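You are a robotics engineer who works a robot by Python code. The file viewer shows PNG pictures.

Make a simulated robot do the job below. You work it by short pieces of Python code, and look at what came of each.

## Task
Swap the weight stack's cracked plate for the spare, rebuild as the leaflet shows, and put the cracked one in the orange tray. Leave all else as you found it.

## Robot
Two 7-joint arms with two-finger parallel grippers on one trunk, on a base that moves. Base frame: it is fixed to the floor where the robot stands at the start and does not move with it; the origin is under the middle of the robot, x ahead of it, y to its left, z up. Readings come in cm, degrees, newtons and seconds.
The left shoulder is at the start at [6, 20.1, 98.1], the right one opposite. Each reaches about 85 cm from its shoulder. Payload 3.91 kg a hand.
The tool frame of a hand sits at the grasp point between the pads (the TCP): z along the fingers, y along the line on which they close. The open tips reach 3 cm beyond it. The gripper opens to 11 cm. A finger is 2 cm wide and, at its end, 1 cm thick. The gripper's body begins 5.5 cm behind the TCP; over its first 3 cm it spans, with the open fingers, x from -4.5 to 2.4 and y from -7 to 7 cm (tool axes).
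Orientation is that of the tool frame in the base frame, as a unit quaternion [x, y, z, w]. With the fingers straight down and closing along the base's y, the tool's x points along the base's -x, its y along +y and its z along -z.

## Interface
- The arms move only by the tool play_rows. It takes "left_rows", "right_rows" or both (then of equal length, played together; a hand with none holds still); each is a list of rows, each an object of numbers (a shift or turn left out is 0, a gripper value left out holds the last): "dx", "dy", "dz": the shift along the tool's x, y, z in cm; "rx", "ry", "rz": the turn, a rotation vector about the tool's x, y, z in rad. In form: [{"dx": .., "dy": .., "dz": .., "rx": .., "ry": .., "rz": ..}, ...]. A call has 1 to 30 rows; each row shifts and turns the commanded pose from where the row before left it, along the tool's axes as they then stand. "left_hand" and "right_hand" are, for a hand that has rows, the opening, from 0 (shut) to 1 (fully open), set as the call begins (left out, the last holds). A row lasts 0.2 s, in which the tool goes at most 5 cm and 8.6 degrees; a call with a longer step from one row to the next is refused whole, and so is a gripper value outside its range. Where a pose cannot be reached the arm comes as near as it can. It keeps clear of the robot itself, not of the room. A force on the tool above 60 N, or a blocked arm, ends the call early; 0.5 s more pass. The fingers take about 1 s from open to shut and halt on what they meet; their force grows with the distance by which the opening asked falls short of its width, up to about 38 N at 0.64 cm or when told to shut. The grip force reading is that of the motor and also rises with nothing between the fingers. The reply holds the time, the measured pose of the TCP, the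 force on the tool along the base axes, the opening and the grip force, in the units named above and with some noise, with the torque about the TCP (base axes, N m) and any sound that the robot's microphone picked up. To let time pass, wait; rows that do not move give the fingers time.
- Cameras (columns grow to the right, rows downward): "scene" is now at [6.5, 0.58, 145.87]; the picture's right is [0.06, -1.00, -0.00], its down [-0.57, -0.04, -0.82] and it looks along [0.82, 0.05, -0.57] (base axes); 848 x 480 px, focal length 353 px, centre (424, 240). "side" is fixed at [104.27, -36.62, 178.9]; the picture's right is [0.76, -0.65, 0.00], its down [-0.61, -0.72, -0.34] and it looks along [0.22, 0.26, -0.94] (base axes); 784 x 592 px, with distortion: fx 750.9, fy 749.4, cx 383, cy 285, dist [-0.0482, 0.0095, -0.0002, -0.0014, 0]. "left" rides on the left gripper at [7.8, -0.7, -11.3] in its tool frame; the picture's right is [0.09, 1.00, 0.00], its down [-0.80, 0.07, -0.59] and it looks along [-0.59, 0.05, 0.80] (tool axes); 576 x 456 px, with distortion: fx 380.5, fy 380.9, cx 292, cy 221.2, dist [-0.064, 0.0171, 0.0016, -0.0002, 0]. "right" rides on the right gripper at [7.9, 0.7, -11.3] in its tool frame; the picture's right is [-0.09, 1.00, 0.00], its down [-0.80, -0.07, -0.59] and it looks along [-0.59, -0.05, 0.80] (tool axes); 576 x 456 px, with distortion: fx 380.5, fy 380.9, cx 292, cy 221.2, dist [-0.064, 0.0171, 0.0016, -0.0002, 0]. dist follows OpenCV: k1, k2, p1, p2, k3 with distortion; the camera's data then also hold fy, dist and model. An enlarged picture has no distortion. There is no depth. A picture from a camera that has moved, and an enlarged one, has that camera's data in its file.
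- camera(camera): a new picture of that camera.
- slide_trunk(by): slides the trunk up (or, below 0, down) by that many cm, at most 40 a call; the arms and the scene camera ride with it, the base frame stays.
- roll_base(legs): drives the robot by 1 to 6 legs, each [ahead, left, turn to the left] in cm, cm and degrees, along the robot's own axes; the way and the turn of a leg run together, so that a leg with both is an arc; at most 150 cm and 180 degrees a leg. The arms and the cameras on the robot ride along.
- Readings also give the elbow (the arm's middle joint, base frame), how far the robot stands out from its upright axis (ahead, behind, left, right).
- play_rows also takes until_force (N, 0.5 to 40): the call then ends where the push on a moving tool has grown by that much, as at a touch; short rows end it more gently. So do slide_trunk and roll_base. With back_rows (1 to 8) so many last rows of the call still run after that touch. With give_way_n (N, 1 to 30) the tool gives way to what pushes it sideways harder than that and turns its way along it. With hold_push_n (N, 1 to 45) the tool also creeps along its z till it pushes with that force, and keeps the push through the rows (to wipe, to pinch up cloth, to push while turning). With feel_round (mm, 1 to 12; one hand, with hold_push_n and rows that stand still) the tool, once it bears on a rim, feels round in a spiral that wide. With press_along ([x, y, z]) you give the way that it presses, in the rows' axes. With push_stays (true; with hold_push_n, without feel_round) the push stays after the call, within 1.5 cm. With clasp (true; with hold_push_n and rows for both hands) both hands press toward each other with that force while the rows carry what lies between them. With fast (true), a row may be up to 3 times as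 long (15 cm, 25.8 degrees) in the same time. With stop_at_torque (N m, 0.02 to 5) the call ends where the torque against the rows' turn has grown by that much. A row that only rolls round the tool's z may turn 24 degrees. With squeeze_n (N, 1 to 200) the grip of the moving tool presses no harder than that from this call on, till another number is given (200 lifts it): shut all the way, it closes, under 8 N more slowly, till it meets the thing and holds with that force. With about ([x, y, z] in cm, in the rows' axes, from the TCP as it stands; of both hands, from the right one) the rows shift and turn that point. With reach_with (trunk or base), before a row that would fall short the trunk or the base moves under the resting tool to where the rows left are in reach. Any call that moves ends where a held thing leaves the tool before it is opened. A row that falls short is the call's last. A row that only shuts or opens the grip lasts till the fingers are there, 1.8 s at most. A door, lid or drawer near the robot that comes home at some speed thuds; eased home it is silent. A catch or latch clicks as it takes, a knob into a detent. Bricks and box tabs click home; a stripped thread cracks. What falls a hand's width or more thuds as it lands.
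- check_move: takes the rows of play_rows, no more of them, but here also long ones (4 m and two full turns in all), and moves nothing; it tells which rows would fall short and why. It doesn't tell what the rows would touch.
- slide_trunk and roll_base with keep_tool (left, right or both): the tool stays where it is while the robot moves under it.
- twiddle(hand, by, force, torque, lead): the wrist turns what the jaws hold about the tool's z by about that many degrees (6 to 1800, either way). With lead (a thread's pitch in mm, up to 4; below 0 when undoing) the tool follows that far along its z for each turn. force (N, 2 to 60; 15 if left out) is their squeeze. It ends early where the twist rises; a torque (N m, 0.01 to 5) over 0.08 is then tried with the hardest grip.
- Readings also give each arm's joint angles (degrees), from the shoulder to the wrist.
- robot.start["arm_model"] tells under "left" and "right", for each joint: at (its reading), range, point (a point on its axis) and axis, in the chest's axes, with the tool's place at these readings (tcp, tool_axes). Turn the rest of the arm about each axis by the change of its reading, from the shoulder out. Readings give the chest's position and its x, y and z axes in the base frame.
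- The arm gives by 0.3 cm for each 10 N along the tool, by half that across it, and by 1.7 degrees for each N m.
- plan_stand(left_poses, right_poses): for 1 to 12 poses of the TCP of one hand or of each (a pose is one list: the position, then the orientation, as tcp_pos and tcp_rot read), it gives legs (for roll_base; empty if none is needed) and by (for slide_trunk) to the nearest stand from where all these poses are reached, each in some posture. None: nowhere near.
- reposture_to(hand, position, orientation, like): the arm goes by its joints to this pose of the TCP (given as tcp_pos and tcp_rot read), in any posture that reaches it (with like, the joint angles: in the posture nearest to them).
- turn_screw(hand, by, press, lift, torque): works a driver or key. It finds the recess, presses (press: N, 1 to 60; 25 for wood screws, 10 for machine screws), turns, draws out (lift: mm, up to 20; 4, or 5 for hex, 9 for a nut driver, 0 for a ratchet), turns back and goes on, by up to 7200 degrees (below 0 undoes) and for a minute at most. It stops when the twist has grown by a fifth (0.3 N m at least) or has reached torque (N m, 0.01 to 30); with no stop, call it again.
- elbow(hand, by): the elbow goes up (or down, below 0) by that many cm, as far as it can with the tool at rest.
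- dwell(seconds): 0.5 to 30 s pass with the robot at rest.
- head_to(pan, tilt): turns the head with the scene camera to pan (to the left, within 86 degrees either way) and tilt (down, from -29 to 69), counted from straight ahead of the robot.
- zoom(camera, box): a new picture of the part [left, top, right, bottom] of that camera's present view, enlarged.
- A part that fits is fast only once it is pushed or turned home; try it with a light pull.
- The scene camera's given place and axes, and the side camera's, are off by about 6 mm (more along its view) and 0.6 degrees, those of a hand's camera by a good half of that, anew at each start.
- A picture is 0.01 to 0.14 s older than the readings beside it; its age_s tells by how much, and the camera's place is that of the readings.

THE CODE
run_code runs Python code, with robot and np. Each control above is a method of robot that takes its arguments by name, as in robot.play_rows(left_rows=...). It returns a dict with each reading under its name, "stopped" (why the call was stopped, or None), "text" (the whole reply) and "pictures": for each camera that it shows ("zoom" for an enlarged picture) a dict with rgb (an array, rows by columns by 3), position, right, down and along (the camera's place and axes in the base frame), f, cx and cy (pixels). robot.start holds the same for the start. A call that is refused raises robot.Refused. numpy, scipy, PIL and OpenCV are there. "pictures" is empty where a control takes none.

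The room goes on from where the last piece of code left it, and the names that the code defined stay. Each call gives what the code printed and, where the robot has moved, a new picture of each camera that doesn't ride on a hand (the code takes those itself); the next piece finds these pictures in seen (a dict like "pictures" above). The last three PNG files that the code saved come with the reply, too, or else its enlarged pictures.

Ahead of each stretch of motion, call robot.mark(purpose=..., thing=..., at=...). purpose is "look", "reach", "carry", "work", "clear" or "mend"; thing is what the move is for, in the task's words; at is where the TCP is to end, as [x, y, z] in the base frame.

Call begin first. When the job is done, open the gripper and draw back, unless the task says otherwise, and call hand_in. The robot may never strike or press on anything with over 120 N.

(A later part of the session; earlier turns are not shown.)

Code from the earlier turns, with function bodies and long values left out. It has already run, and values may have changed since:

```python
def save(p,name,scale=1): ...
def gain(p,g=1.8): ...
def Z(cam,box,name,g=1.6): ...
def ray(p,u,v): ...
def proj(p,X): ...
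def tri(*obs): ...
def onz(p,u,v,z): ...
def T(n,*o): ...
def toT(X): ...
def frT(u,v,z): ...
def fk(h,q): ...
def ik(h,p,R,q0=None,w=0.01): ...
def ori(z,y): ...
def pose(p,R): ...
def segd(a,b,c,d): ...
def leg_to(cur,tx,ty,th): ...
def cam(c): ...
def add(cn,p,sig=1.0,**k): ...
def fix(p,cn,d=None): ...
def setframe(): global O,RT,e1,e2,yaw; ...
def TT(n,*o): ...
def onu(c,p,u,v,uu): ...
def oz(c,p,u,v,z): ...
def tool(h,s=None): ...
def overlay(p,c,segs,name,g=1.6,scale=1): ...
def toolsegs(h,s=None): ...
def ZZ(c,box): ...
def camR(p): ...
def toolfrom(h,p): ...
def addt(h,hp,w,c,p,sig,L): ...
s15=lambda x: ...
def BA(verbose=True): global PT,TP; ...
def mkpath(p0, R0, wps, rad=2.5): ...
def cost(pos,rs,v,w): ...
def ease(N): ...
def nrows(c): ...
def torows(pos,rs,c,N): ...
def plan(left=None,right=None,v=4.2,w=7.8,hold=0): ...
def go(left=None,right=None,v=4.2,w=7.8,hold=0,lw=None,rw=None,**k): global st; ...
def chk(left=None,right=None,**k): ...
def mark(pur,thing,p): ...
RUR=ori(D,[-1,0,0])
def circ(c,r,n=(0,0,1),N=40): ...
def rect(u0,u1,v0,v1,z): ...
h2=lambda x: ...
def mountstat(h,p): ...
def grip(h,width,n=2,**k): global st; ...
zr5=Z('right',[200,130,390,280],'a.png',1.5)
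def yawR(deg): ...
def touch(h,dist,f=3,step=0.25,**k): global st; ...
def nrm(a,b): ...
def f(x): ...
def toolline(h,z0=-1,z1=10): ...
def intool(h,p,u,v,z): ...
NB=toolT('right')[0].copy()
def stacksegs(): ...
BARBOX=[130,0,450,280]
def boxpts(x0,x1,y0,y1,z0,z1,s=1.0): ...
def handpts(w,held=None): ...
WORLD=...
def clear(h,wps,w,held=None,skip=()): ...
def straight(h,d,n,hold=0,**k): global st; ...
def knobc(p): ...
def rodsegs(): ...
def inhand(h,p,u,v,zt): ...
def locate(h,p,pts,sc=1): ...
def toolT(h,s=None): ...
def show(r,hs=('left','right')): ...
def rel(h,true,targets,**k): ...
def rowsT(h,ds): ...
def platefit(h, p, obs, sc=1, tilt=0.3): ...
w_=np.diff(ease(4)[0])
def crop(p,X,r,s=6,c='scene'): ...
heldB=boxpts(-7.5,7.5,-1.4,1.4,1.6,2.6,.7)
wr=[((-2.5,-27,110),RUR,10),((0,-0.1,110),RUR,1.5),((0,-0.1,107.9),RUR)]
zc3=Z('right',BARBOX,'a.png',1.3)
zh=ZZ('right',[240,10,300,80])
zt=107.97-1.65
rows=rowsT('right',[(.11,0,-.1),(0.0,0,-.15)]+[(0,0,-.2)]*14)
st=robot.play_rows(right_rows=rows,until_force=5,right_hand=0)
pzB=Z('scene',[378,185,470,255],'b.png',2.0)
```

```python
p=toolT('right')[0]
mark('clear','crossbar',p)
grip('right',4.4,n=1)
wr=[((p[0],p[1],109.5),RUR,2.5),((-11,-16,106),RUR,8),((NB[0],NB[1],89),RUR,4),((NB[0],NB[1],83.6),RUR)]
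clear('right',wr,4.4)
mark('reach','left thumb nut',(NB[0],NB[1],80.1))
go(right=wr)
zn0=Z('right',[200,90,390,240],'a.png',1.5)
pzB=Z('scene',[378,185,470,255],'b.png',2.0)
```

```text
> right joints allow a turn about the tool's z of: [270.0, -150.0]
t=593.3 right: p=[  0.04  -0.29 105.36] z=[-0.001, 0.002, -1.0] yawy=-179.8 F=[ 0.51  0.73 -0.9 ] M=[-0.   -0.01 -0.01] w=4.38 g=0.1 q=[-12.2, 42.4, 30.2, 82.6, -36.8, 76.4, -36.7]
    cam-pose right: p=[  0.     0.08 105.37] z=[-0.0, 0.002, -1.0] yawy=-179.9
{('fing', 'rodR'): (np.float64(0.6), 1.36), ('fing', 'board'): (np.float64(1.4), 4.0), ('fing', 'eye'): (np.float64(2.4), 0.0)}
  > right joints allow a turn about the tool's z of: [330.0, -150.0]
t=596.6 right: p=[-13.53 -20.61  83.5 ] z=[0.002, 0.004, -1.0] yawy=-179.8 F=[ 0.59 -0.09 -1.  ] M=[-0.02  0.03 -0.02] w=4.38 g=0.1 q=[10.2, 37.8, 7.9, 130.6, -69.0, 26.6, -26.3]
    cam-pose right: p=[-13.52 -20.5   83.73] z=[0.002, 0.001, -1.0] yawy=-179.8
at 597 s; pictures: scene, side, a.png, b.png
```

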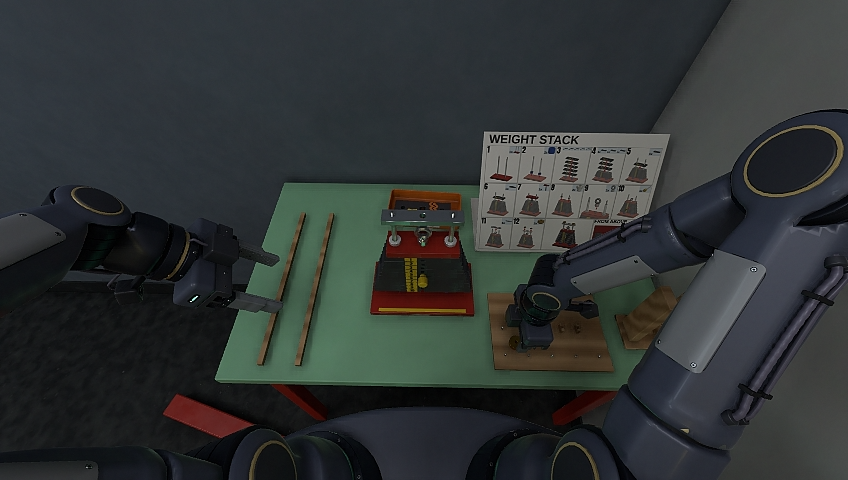

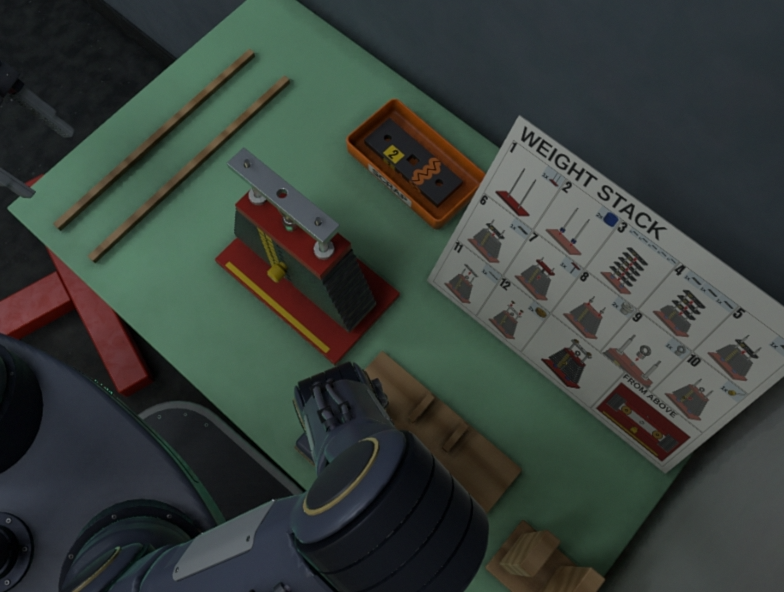

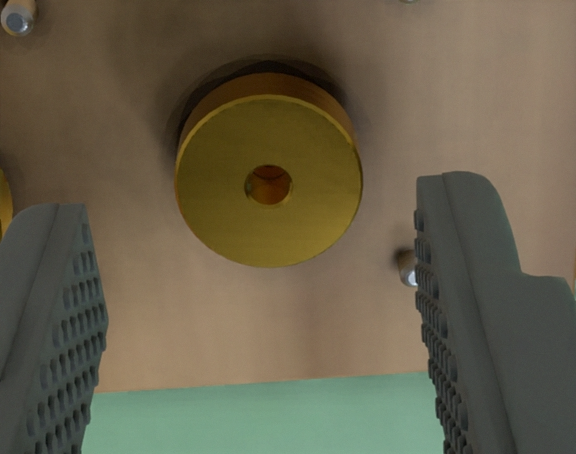

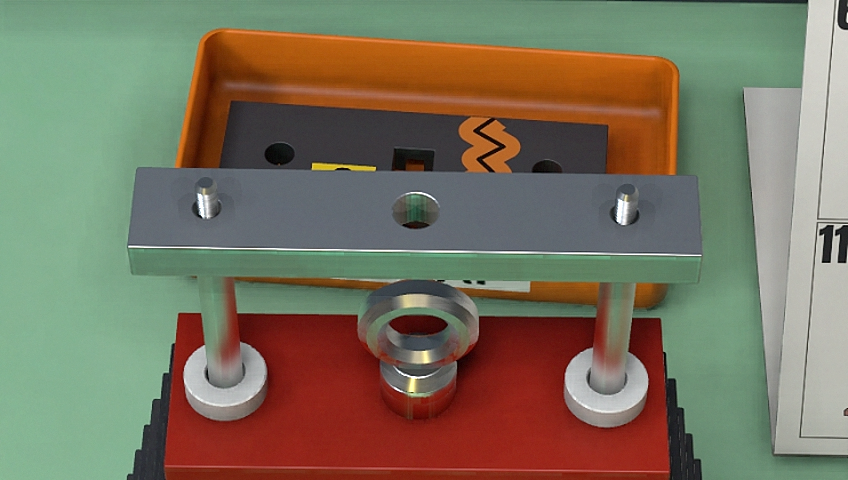

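```python
def nutpos(p,c,l,r,z0=5):
    from scipy.optimize import brentq
    z=brentq(lambda z:np.linalg.norm(inhand('right',p,*l,z)-inhand('right',p,*r,z))-3.0,-2,12)
    return inhand('right',p,*c,z)
print('ref (centred on stud)',nutpos(zr5,(251,163),(142,160),(365,160)))
n0=nutpos(zn0,(269,186),(175,185),(363,182));print(n0,'by height',inhand('right',zn0,269,186,83.6-78.2))
n0=inhand('right',zn0,269,186,83.6-78.2)
st=robot.play_rows(right_rows=[dict(dx=float(n0[0]*.7*a),dy=float(n0[1]*.7*a),dz=float((n0[2]-1.87)*a)) for a in w_]);show(st,['right'])
zn1=Z('right',[200,130,390,280],'a.png',1.5)
```

```text
ref (centred on stud) [ 0.01 -0.06  2.09]
[-0.17  0.15  5.44] by height [-0.15  0.15  5.4 ]
  > right joints allow a turn about the tool's z of: [330.0, -160.0]
t=597.7 right: p=[-13.73 -20.44  79.85] z=[0.002, 0.004, -1.0] yawy=-179.8 F=[ 0.2  -0.03 -0.3 ] M=[0.   0.01 0.01] w=4.38 g=0.0 q=[6.6, 45.0, 1.1, 129.4, -81.6, 20.9, -13.9]
    cam-pose right: p=[-13.71 -20.23  80.01] z=[0.003, 0.0, -1.0] yawy=-179.8
at 598 s; pictures: scene, side, a.png
```

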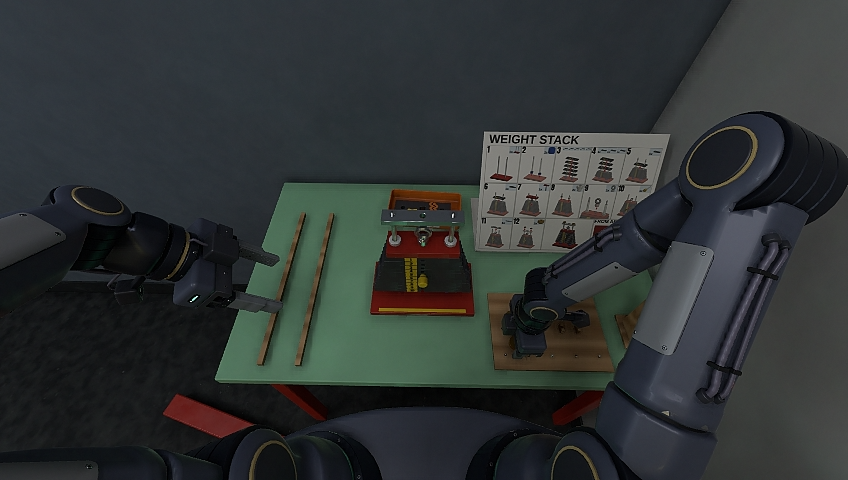

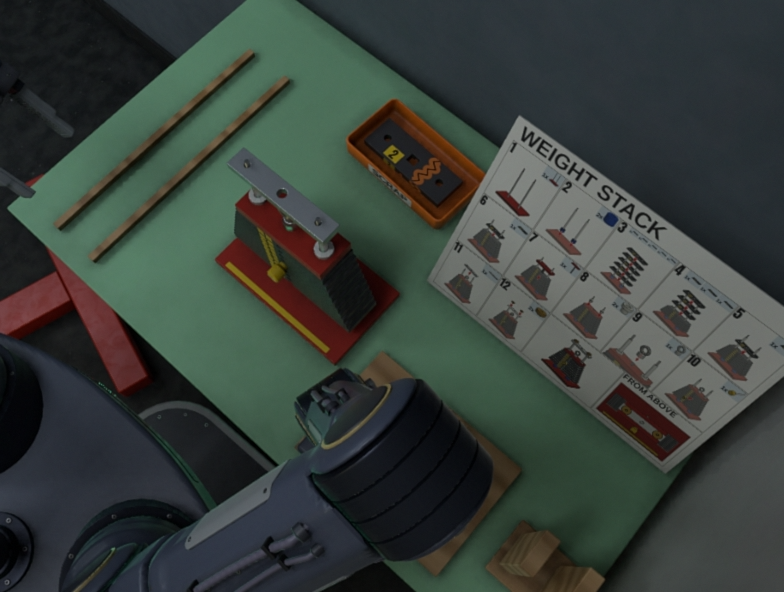

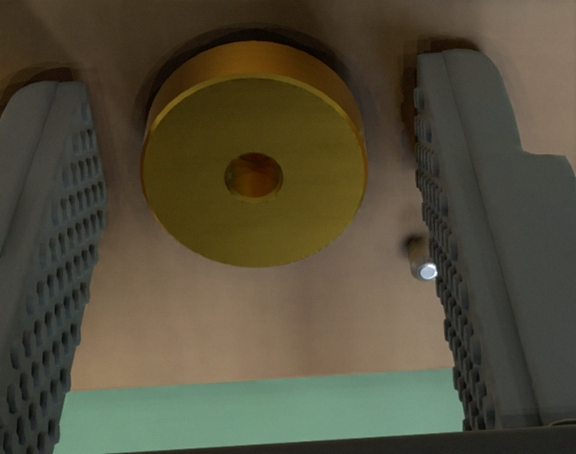

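```python
import inspect
show(st,['right'])
Z('right',[200,130,390,280],'a.png',1.0)
```

```text
  > right joints allow a turn about the tool's z of: [330.0, -160.0]
t=597.7 right: p=[-13.73 -20.44  79.85] z=[0.002, 0.004, -1.0] yawy=-179.8 F=[ 0.2  -0.03 -0.3 ] M=[0.   0.01 0.01] w=4.38 g=0.0 q=[6.6, 45.0, 1.1, 129.4, -81.6, 20.9, -13.9]
    cam-pose right: p=[-13.71 -20.23  80.01] z=[0.003, 0.0, -1.0] yawy=-179.8
at 598 s; pictures: a.png
```

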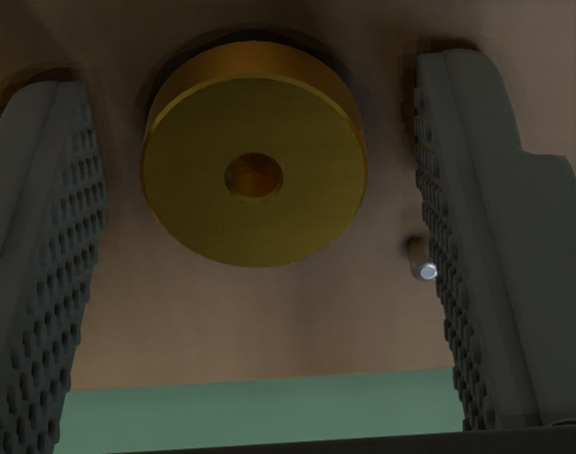

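```python
mark('reach','left thumb nut',(-13.72,-20.35,79.9))
grip('right',0,n=3,squeeze_n=25)
p=Z('right',[200,130,390,280],'a.png',1.3)
print(st['text'][:600])
```

```text
> right joints allow a turn about the tool's z of: [330.0, -160.0]
t=599.2 right: p=[-13.73 -20.39  79.97] z=[0.003, -0.0, -1.0] yawy=-180.0 F=[0.48 0.53 1.4 ] M=[-0.02  0.04 -0.04] w=2.92 g=22.3 q=[6.3, 45.1, 0.9, 129.6, -81.9, 20.8, -13.4]
    cam-pose right: p=[-13.84 -20.28  79.95] z=[0.002, 0.001, -1.0] yawy=-179.9
time: 599.2
left_tcp_pos: [101.18, 21.28, 106.89]
left_tcp_rot: [0.499, 0.81, -0.162, 0.263]
left_contact_force: [0.9, 0.7, 0.0]
left_mean force: [-0.16, 0.02, 0.16]
left_wrist_torque: [-0.01, -0.01, -0.01]
left_width: 7.4
left_gripper_force: 0.0
left_joint angles: [15.2, -5.7, -6.5, 122.1, 19.1, 61.1, -105.8]
left_elbow: [70.77, 22.63, 140.05]
right_tcp_pos: [109.39, -22.16, 79.97]
right_tcp_rot: [0.758, -0.652, 0.001, -0.001]
right_contact_force: [0.4, 0.6, 1.4]
right_mean force: [0.07, -0.29, 0.53]
right_wrist_torque: [-0.03, 0.04, -0.04]
right_width: 2.92
right_gripper_force: 22.3
right_jo
at 599 s; pictures: scene, side, a.png
```

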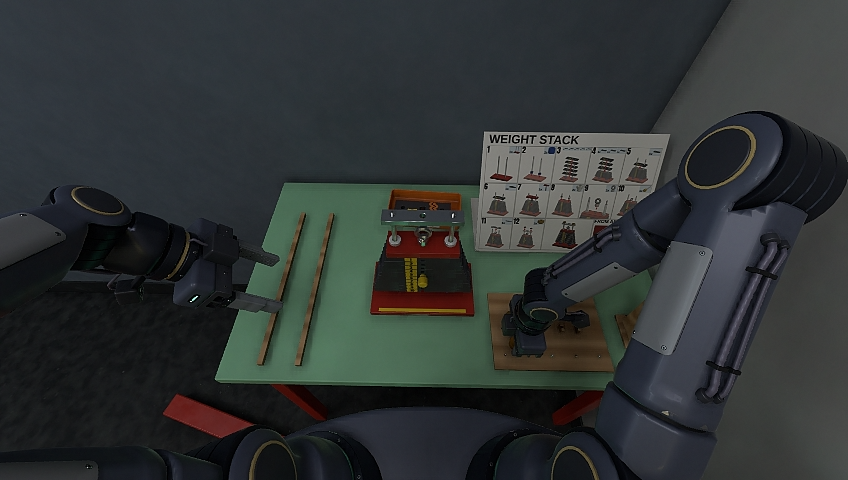

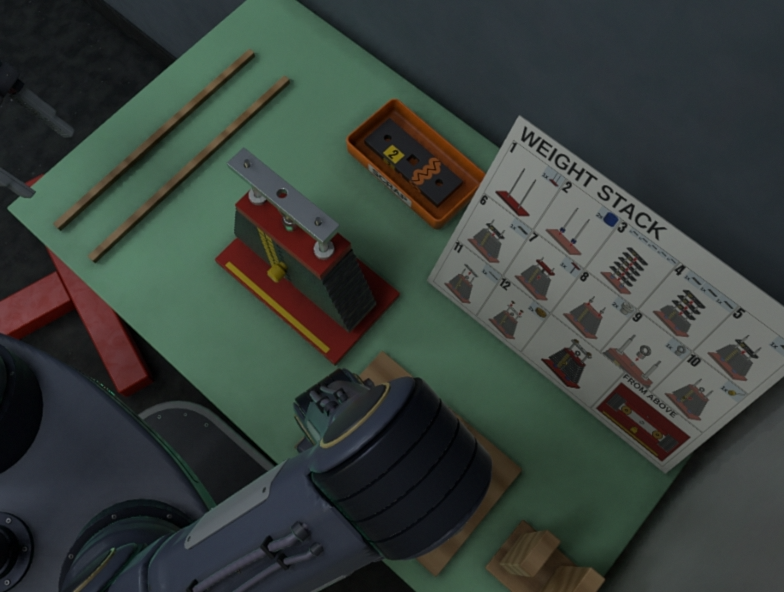

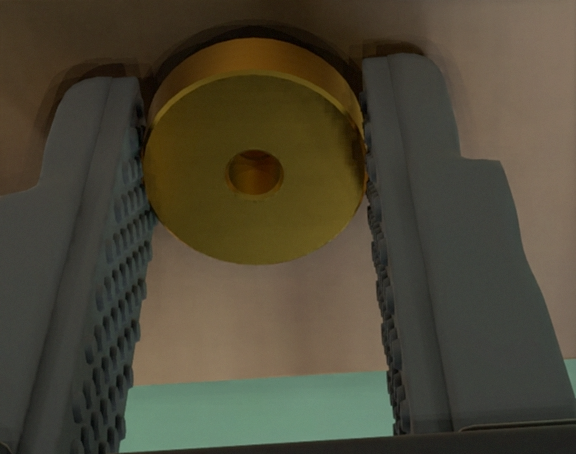

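```python
n0=nutpos(p,(255,174),(144.5,165),(365.5,172));print(n0)
for z in (1.6,1.75,1.9): print(z,inhand('right',p,255,174,z))
p0,R0=toolT('right')
wps=[((p0[0],p0[1],96),RUR,7),((-6,-12,112.5),RUR,6),((0,5.5,112.5),RUR,2),((0,5.5,109.7),RUR,0)]
print(list(WORLD.items()))
clear('right',wps,3.0)
chk(right=wps)
```

```text
[-0.2  -0.02  2.14]
1.6 [0.13 0.02 1.6 ]
1.75 [0.04 0.01 1.75]
1.9 [-0.05 -0.    1.9 ]
[('rodL', (-0.5, 0.5, 5, 6, 90, 104.65)), ('rodR', (-0.5, 0.5, -6, -5, 90, 104.65)), ('top', (-2.7, 2.7, -7.3, 7.3, 93.7, 96.2)), ('eye', (-0.8, 0.8, -1.8, 1.8, 95, 100.4)), ('upper', (-2.7, 2.7, -9, 9, 86, 93.7)), ('lower', (-2.7, 2.7, -11, 11, 77, 86)), ('base', (-7, 7, -12.2, 12.2, 70, 77.3)), ('table', (-22.5, 35, -58, 43, 70, 75.9)), ('board', (-19.2, -1, -41, -15.5, 70, 79.2)), ('leaflet', (11, 25, -57, -13.5, 75, 104)), ('stand', (-13, -4, -57, -43, 75, 94))]
{('fing', 'board'): (np.float64(0.0), 0.0), ('fing', 'table'): (np.float64(1.05), 0.0), ('fing', 'rodL'): (np.float64(2.28), 4.0)}
17 rows: every row is in reach
at 599 s; pictures: scene, side
```

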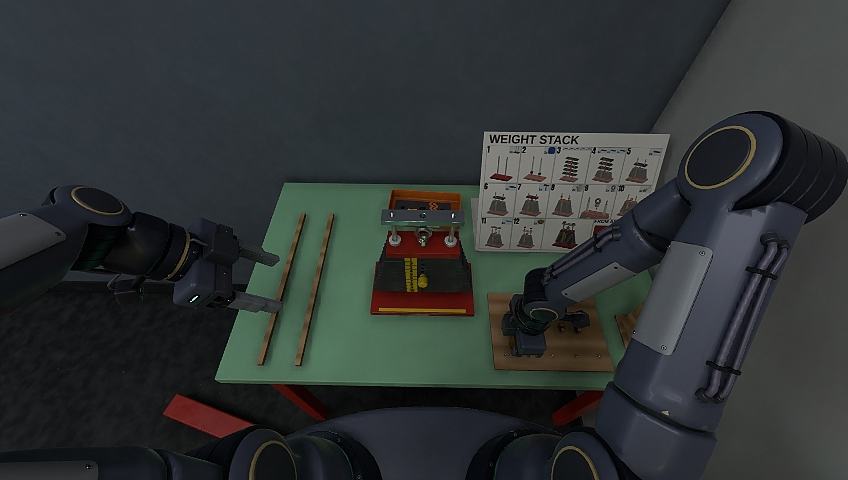

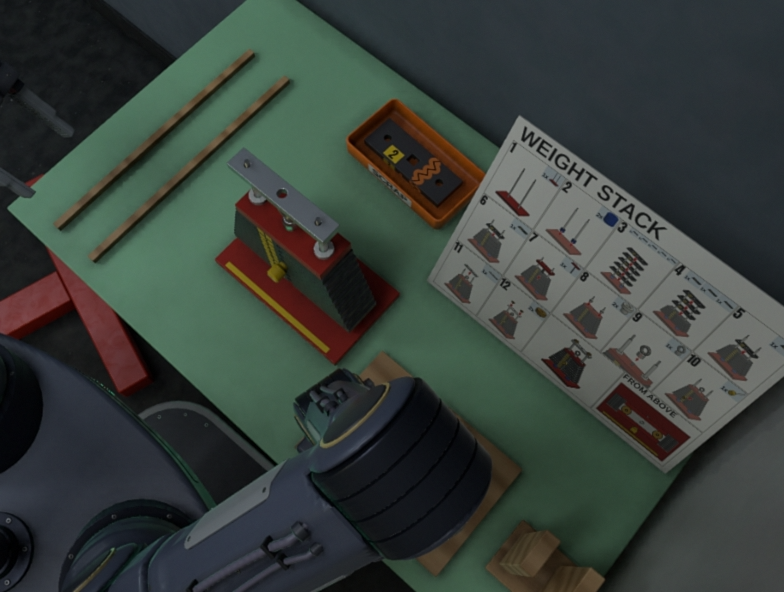

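```python
mark('carry','left thumb nut onto the left rod',(0,5.5,107.4))
straight('right',(0,0,2.5),4,right_hand=0)
if not st['stopped'] and st['right_width']>2.8:
    p0,R0=toolT('right')
    wps=[((p0[0],p0[1],97),RUR,7),((-6,-12,112),RUR,6),((0,5.5,112),RUR,2),((0,5.5,109.7),RUR,0)]
    go(right=wps,v=3.8,right_hand=0)
p=Z('right',[200,110,390,260],'a.png',1.3)
pl=Z('left',[320,170,440,265],'b.png',1.5)
ps=Z('scene',[365,175,435,235],'c.png',1.5)
```

```text
> right joints allow a turn about the tool's z of: [330.0, -150.0]
t=600.5 right: p=[-13.81 -20.44  82.48] z=[0.002, 0.001, -1.0] yawy=-180.0 F=[ 0.1  -0.01  0.  ] M=[ 0.01 -0.01 -0.02] w=2.92 g=22.0 q=[8.1, 40.0, 5.0, 130.8, -73.1, 24.2, -21.8]
    cam-pose right: p=[-13.88 -20.37  82.5 ] z=[0.001, 0.002, -1.0] yawy=-179.9
  > right joints allow a turn about the tool's z of: [260.0, -150.0]
t=604.2 right: p=[ -0.04   5.54 109.67] z=[0.004, 0.001, -1.0] yawy=-179.8 F=[-0.66 -1.01 -0.4 ] M=[-0.01  0.02 -0.02] w=2.92 g=22.1 q=[-20.5, 46.8, 31.0, 70.4, -36.2, 85.0, -33.9]
    cam-pose right: p=[  0.02   5.46 109.64] z=[0.004, -0.001, -1.0] yawy=-180.0
at 604 s; pictures: scene, side, a.png, b.png, c.png
```

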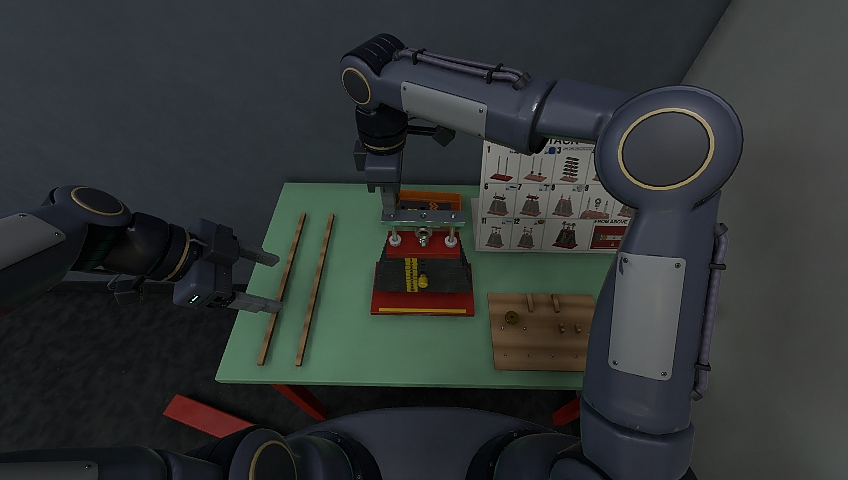

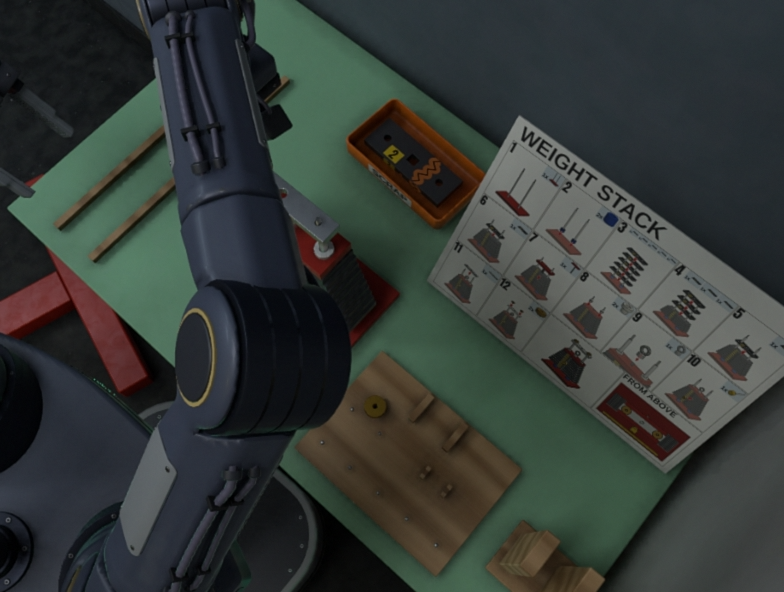

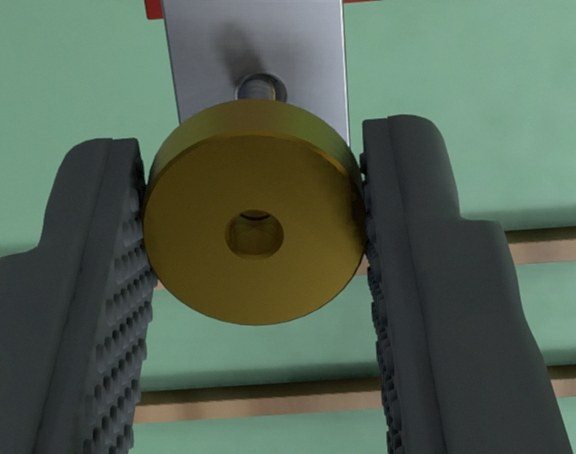

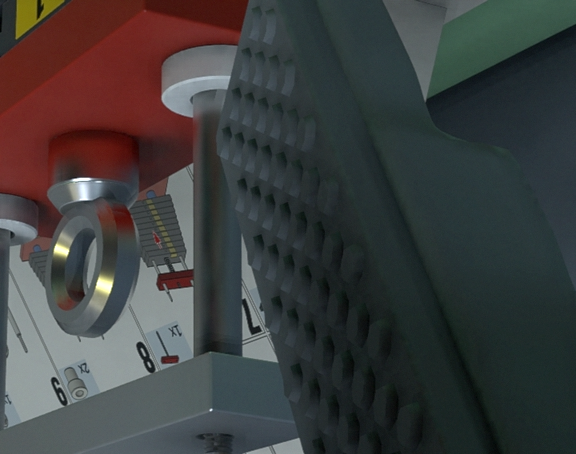

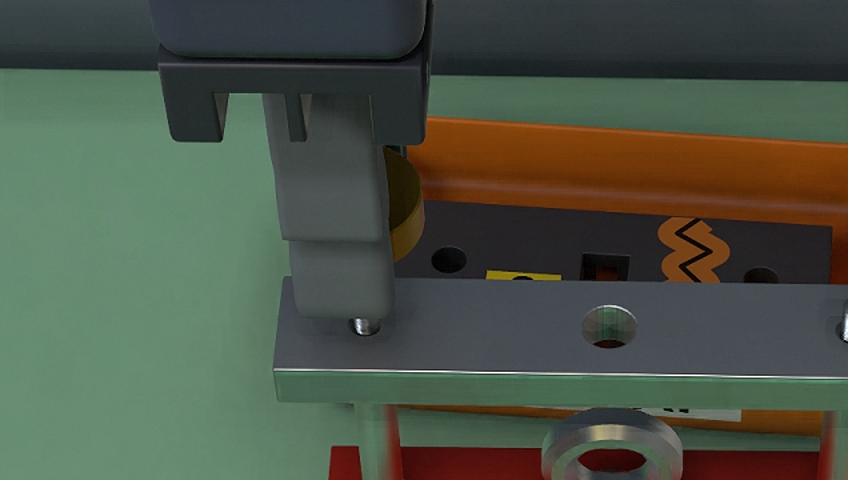

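```python
p2=Z('right',[265,125,310,160],'a.png',1.3)
pl=Z('left',[325,240,425,320],'b.png',1.6)
print('hole',oz('right',p,261.5,93,103.7),'nut',inhand('right',p,254.5,235,1.76),oz('right',p,254.5,235,109.66-1.76))
print(inhand('right',p,261.5,93,109.66-103.7))
for q in [(163.5,0),(178,118),(344,0),(348.5,140)]: print(q,oz('right',p,*q,103.7))
```

```text
hole [ -0.02   5.3  103.7 ] nut [ 0.03 -0.    1.76] [  0.03   5.41 107.9 ]
[0.15 0.06 5.96]
(163.5, 0) [  1.34   3.65 103.7 ]
(178, 118) [  1.38   5.62 103.7 ]
(344, 0) [ -1.42   3.88 103.7 ]
(348.5, 140) [ -1.38   6.25 103.7 ]
at 604 s; pictures: a.png, b.png
```

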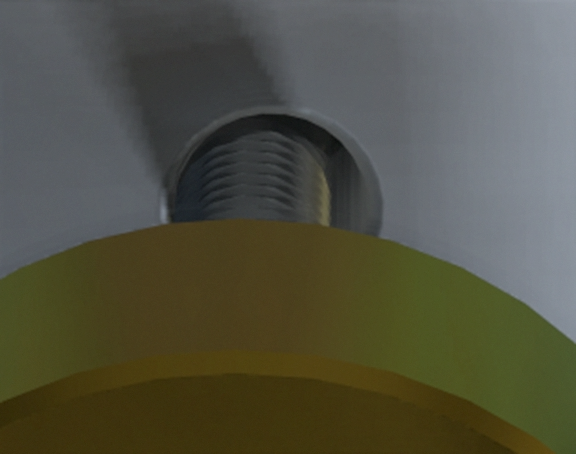

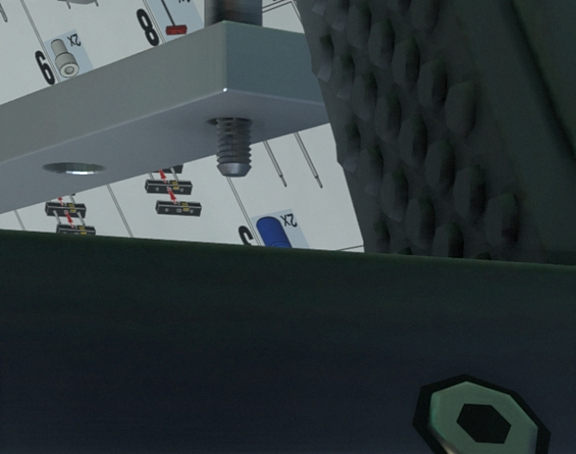

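```python
print('stud (hand)',inhand('right',p2,251,208,109.66-103.7), oz('right',p2,251,208,103.7))
ps=Z('scene',[380,190,420,226],'c.png',2.0)
print(ps['rgb'].shape)
```

```text
stud (hand) [ 0.1  -0.03  5.96] [  0.07   5.34 103.7 ]
(480, 848, 3)
at 604 s; pictures: c.png
```

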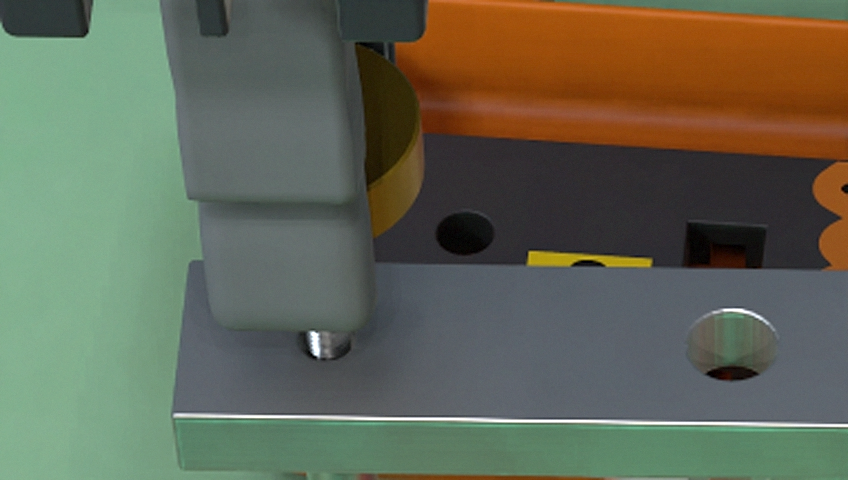

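```python
print('stud',oz('scene',ps,326,341,103.7),'centre hole',oz('scene',ps,733,344,103.7))
e=oz('scene',ps,420.5,112,107.9);print('nut edge',e,e[1]+1.5)
e=oz('scene',ps,424.5,165,106.9);print('nut edge',e,e[1]+1.5)
```

```text
stud [ -0.14   5.52 103.7 ] centre hole [ -0.07   0.   103.7 ]
nut edge [  0.18   4.05 107.9 ] 5.548495198415874
nut edge [  0.18   4.05 106.9 ] 5.545954005825366
at 604 s; pictures: none, as the robot has not moved
```

```python
rows=rowsT('right',[(0.01,-0.02,-0.4),(0.01,-0.02,-0.5),(0,0,-0.4),(0,0,-0.3)]+[(0,0,-0.15)]*7)
st=robot.play_rows(right_rows=rows,until_force=3,right_hand=0);show(st,['right'])
p=Z('right',[200,130,390,280],'a.png',1.3)
pl=Z('left',[325,240,425,320],'b.png',1.6)
ps=Z('scene',[380,195,420,231],'c.png',2.0)
```

```text
STOPPED: stopped in row 11 (right hand): the force on the tool changed by as much as was asked; the commanded pose now lies on the row's line, as far along as the tool got
  > right joints allow a turn about the tool's z of: [260.0, -150.0]
  > stopped in row 11 (right hand): the force on the tool changed by as much as was asked; the commanded pose now lies on the row's line, as far along as the tool got
t=606.9 right: p=[  0.04   5.6  107.4 ] z=[0.001, -0.002, -1.0] yawy=-179.8 F=[-1.05 -2.98 -0.1 ] M=[-0.07  0.02  0.  ] w=2.92 g=22.0 q=[-19.8, 47.8, 30.3, 73.0, -36.8, 81.6, -33.2]
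    cam-pose right: p=[  0.01   5.62 107.44] z=[0.002, -0.002, -1.0] yawy=-179.9
at 607 s; pictures: scene, side, a.png, b.png, c.png
```

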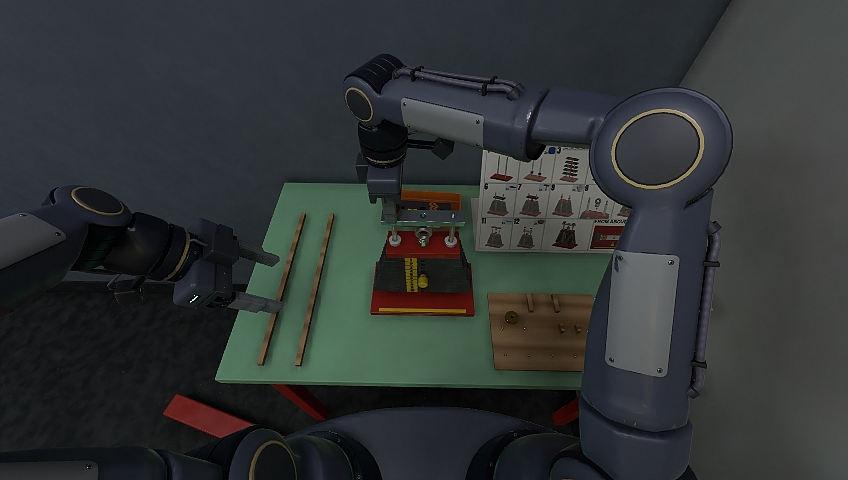

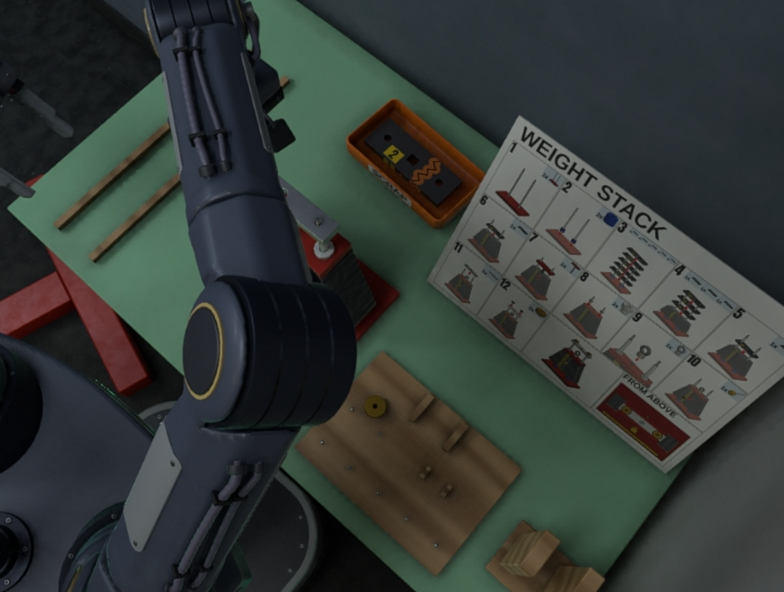

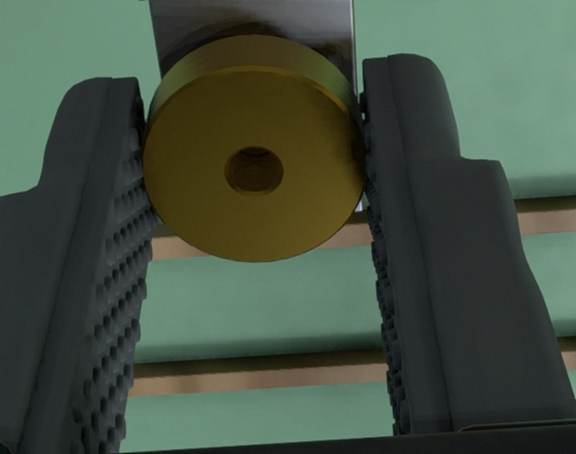

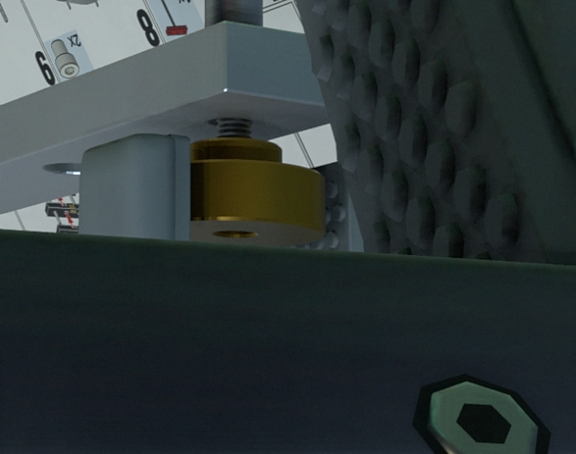

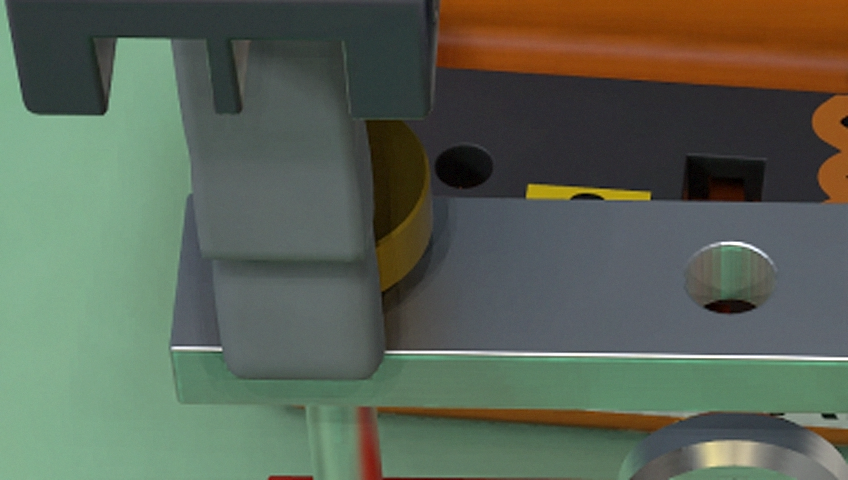

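```python
mark('work','screw the left thumb nut on',(0,5.5,107.0))
d=rowsT('right',[(-0.02,-0.07,0)])[0]
ang=[8,16,22,22,22,22,22,22,16,8]
rows=[dict(rz=float(np.radians(a))) for a in ang]
rows=[d]+rows
st=robot.play_rows(right_rows=rows,hold_push_n=4,stop_at_torque=0.3,right_hand=0);show(st,['right'])
print([l for l in st['text'].split('\n') if 'sound' in l.lower() or 'heard' in l.lower()])
p=Z('right',[200,130,390,280],'a.png',1.3)
pl=Z('left',[325,240,425,320],'b.png',1.6)
```

```text
> right joints allow a turn about the tool's z of: [80.0, -330.0]
t=609.7 right: p=[  0.04   5.35 107.25] z=[-0.002, -0.01, -1.0] yawy=-0.4 F=[-1.55 -4.92  2.1 ] M=[-0.07 -0.01  0.04] w=2.92 g=22.0 q=[-42.9, 45.1, -10.7, 72.7, -9.6, 74.8, 129.9]
    cam-pose right: p=[  0.     5.28 107.26] z=[0.0, -0.01, -1.0] yawy=-0.4
[]
at 610 s; pictures: scene, side, a.png, b.png
```

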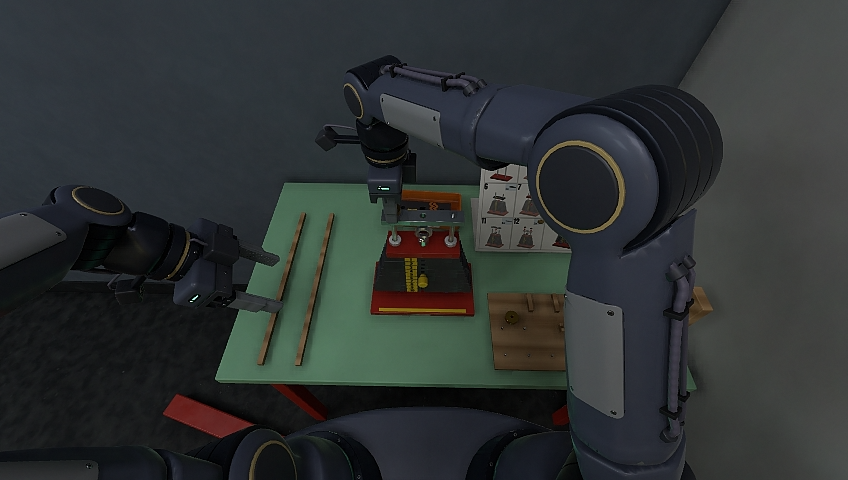

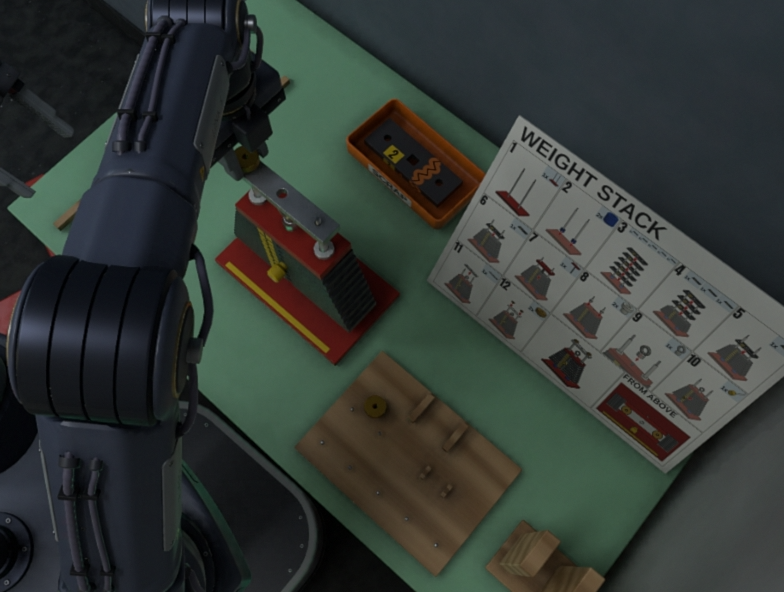

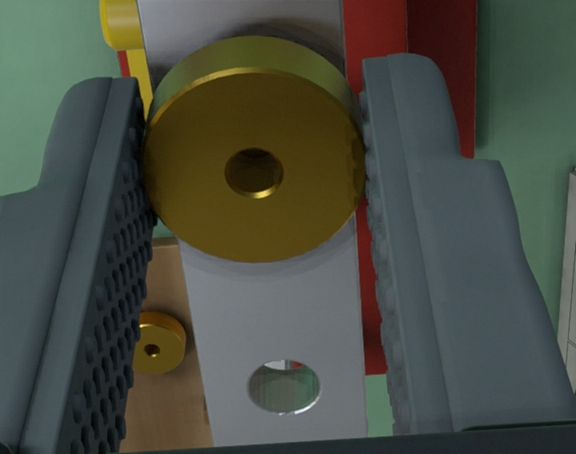

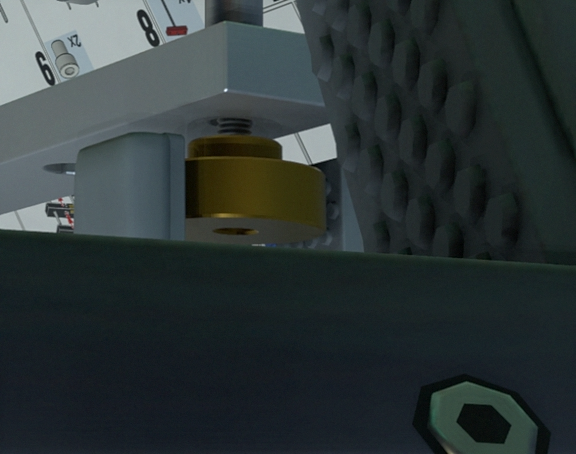

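```python
st=robot.twiddle(hand='right',by=1800,force=25,torque=0.35,lead=1.0);show(st,['right'])
print(st['text'][-900:])
p=Z('right',[200,130,390,280],'a.png',1.3)
pl=Z('left',[325,240,425,320],'b.png',1.6)
```

```text
> fingers rolled: 960.0
  > strokes: 6
t=669.8 right: p=[  0.15   5.43 106.81] z=[0.001, -0.004, -1.0] yawy=-60.5 F=[ 0.1  -0.01  0.5 ] M=[-0.02  0.02  0.02] w=4.47 g=0.1 q=[-60.9, 52.1, -45.0, 73.4, 16.5, 75.0, 172.7]
    cam-pose right: p=[ -0.13   5.41 107.18] z=[0.0, -0.002, -1.0] yawy=-60.6
ntact_force: [1.2, 0.2, 0.2]
left_mean force: [0.05, -0.1, -0.08]
left_wrist_torque: [0.01, -0.03, -0.04]
left_width: 7.4
left_gripper_force: 0.0
left_joint angles: [15.2, -5.8, -6.5, 122.1, 19.0, 61.2, -105.7]
left_elbow: [70.79, 22.77, 140.06]
right_tcp_pos: [119.28, 5.44, 106.81]
right_tcp_rot: [0.945, 0.326, 0.0, 0.002]
right_contact_force: [0.1, 0.0, 0.5]
right_mean force: [-0.07, -0.19, -0.2]
right_wrist_torque: [-0.02, 0.02, 0.02]
right_width: 4.47
right_gripper_force: 0.1
right_joint angles: [-60.9, 52.1, -45.0, 73.4, 16.5, 75.0, 172.7]
right_elbow: [93.19, -10.13, 135.74]
trunk travel left (down, up): [-52.6, 6.4]
robot x, y, heading: [73.79, -7.9, 10.2]
stands out: [57.1, 28.7, 42.2, 29.5]
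chest position: [73.61, -7.94, 108.14]
chest axes: [[0.9847, 0.1742, -0.0013], [-0.1742, 0.9847, -0.0011], [0.0011, 0.0013, 1.0]]
head pan, tilt: [-0.1, 53.9]
fingers rolled: 960.0
strokes: 6
at 670 s; pictures: scene, side, a.png, b.png
```

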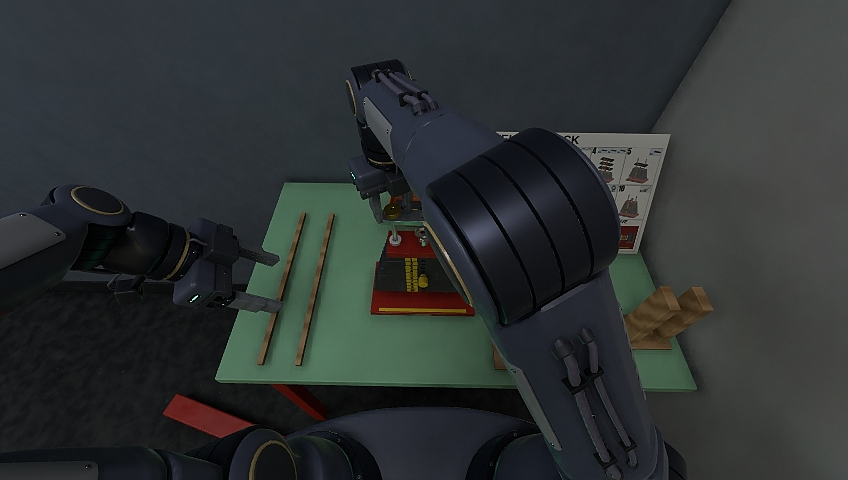

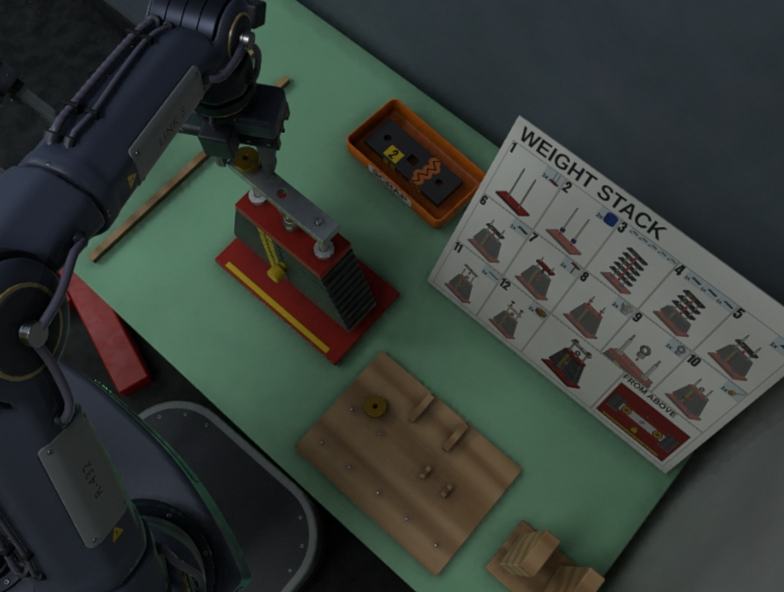

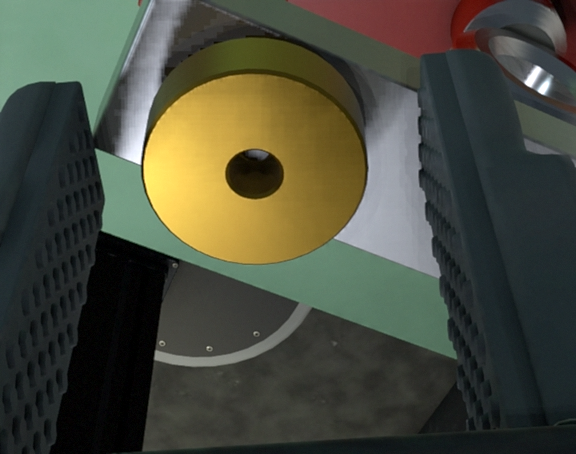

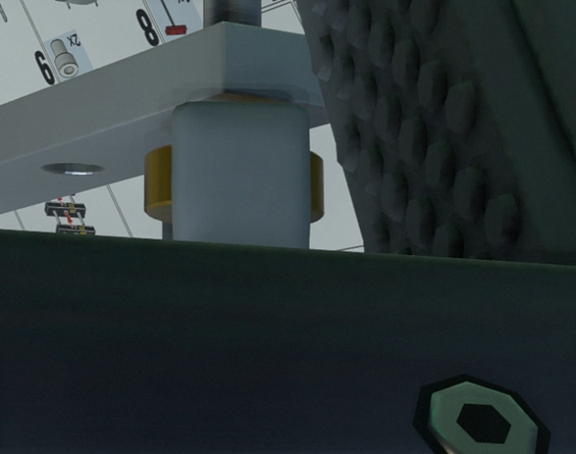

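```python
st=robot.twiddle(hand='right',by=900,force=25,torque=0.35,lead=1.0);show(st,['right'])
print(st['text'][:300]);print(st['text'][-300:])
p=Z('right',[200,130,390,280],'a.png',1.3)
pl=Z('left',[325,240,425,320],'b.png',1.6)
```

```text
> fingers rolled: 870.0
  > strokes: 7
t=743.5 right: p=[  0.19   5.53 106.89] z=[-0.001, -0.004, -1.0] yawy=8.0 F=[ 1.18  0.43 -0.4 ] M=[ 0.02  0.02 -0.02] w=4.46 g=0.1 q=[-51.2, 47.1, -25.6, 73.0, 1.3, 73.8, 114.3]
    cam-pose right: p=[  0.02   5.44 107.16] z=[-0.002, -0.006, -1.0] yawy=8.0
time: 743.5
left_tcp_pos: [101.2, 21.39, 106.78]
left_tcp_rot: [0.499, 0.81, -0.162, 0.264]
left_contact_force: [0.1, -1.0, -0.5]
left_mean force: [-0.06, 0.2, 0.02]
left_wrist_torque: [0.02, -0.01, 0.0]
left_width: 7.4
left_gripper_force: 0.0
left_joint angles: [15.2, -5.8, -6.5, 122.1, 19.0, 61.2,
l left (down, up): [-52.5, 6.5]
robot x, y, heading: [73.79, -7.9, 10.2]
stands out: [53.2, 28.7, 42.2, 29.7]
chest position: [73.61, -7.95, 108.14]
chest axes: [[0.9847, 0.1742, -0.0014], [-0.1742, 0.9847, -0.001], [0.0012, 0.0012, 1.0]]
head pan, tilt: [-0.1, 53.9]
fingers rolled: 870.0
strokes: 7
at 744 s; pictures: scene, side, a.png, b.png
```

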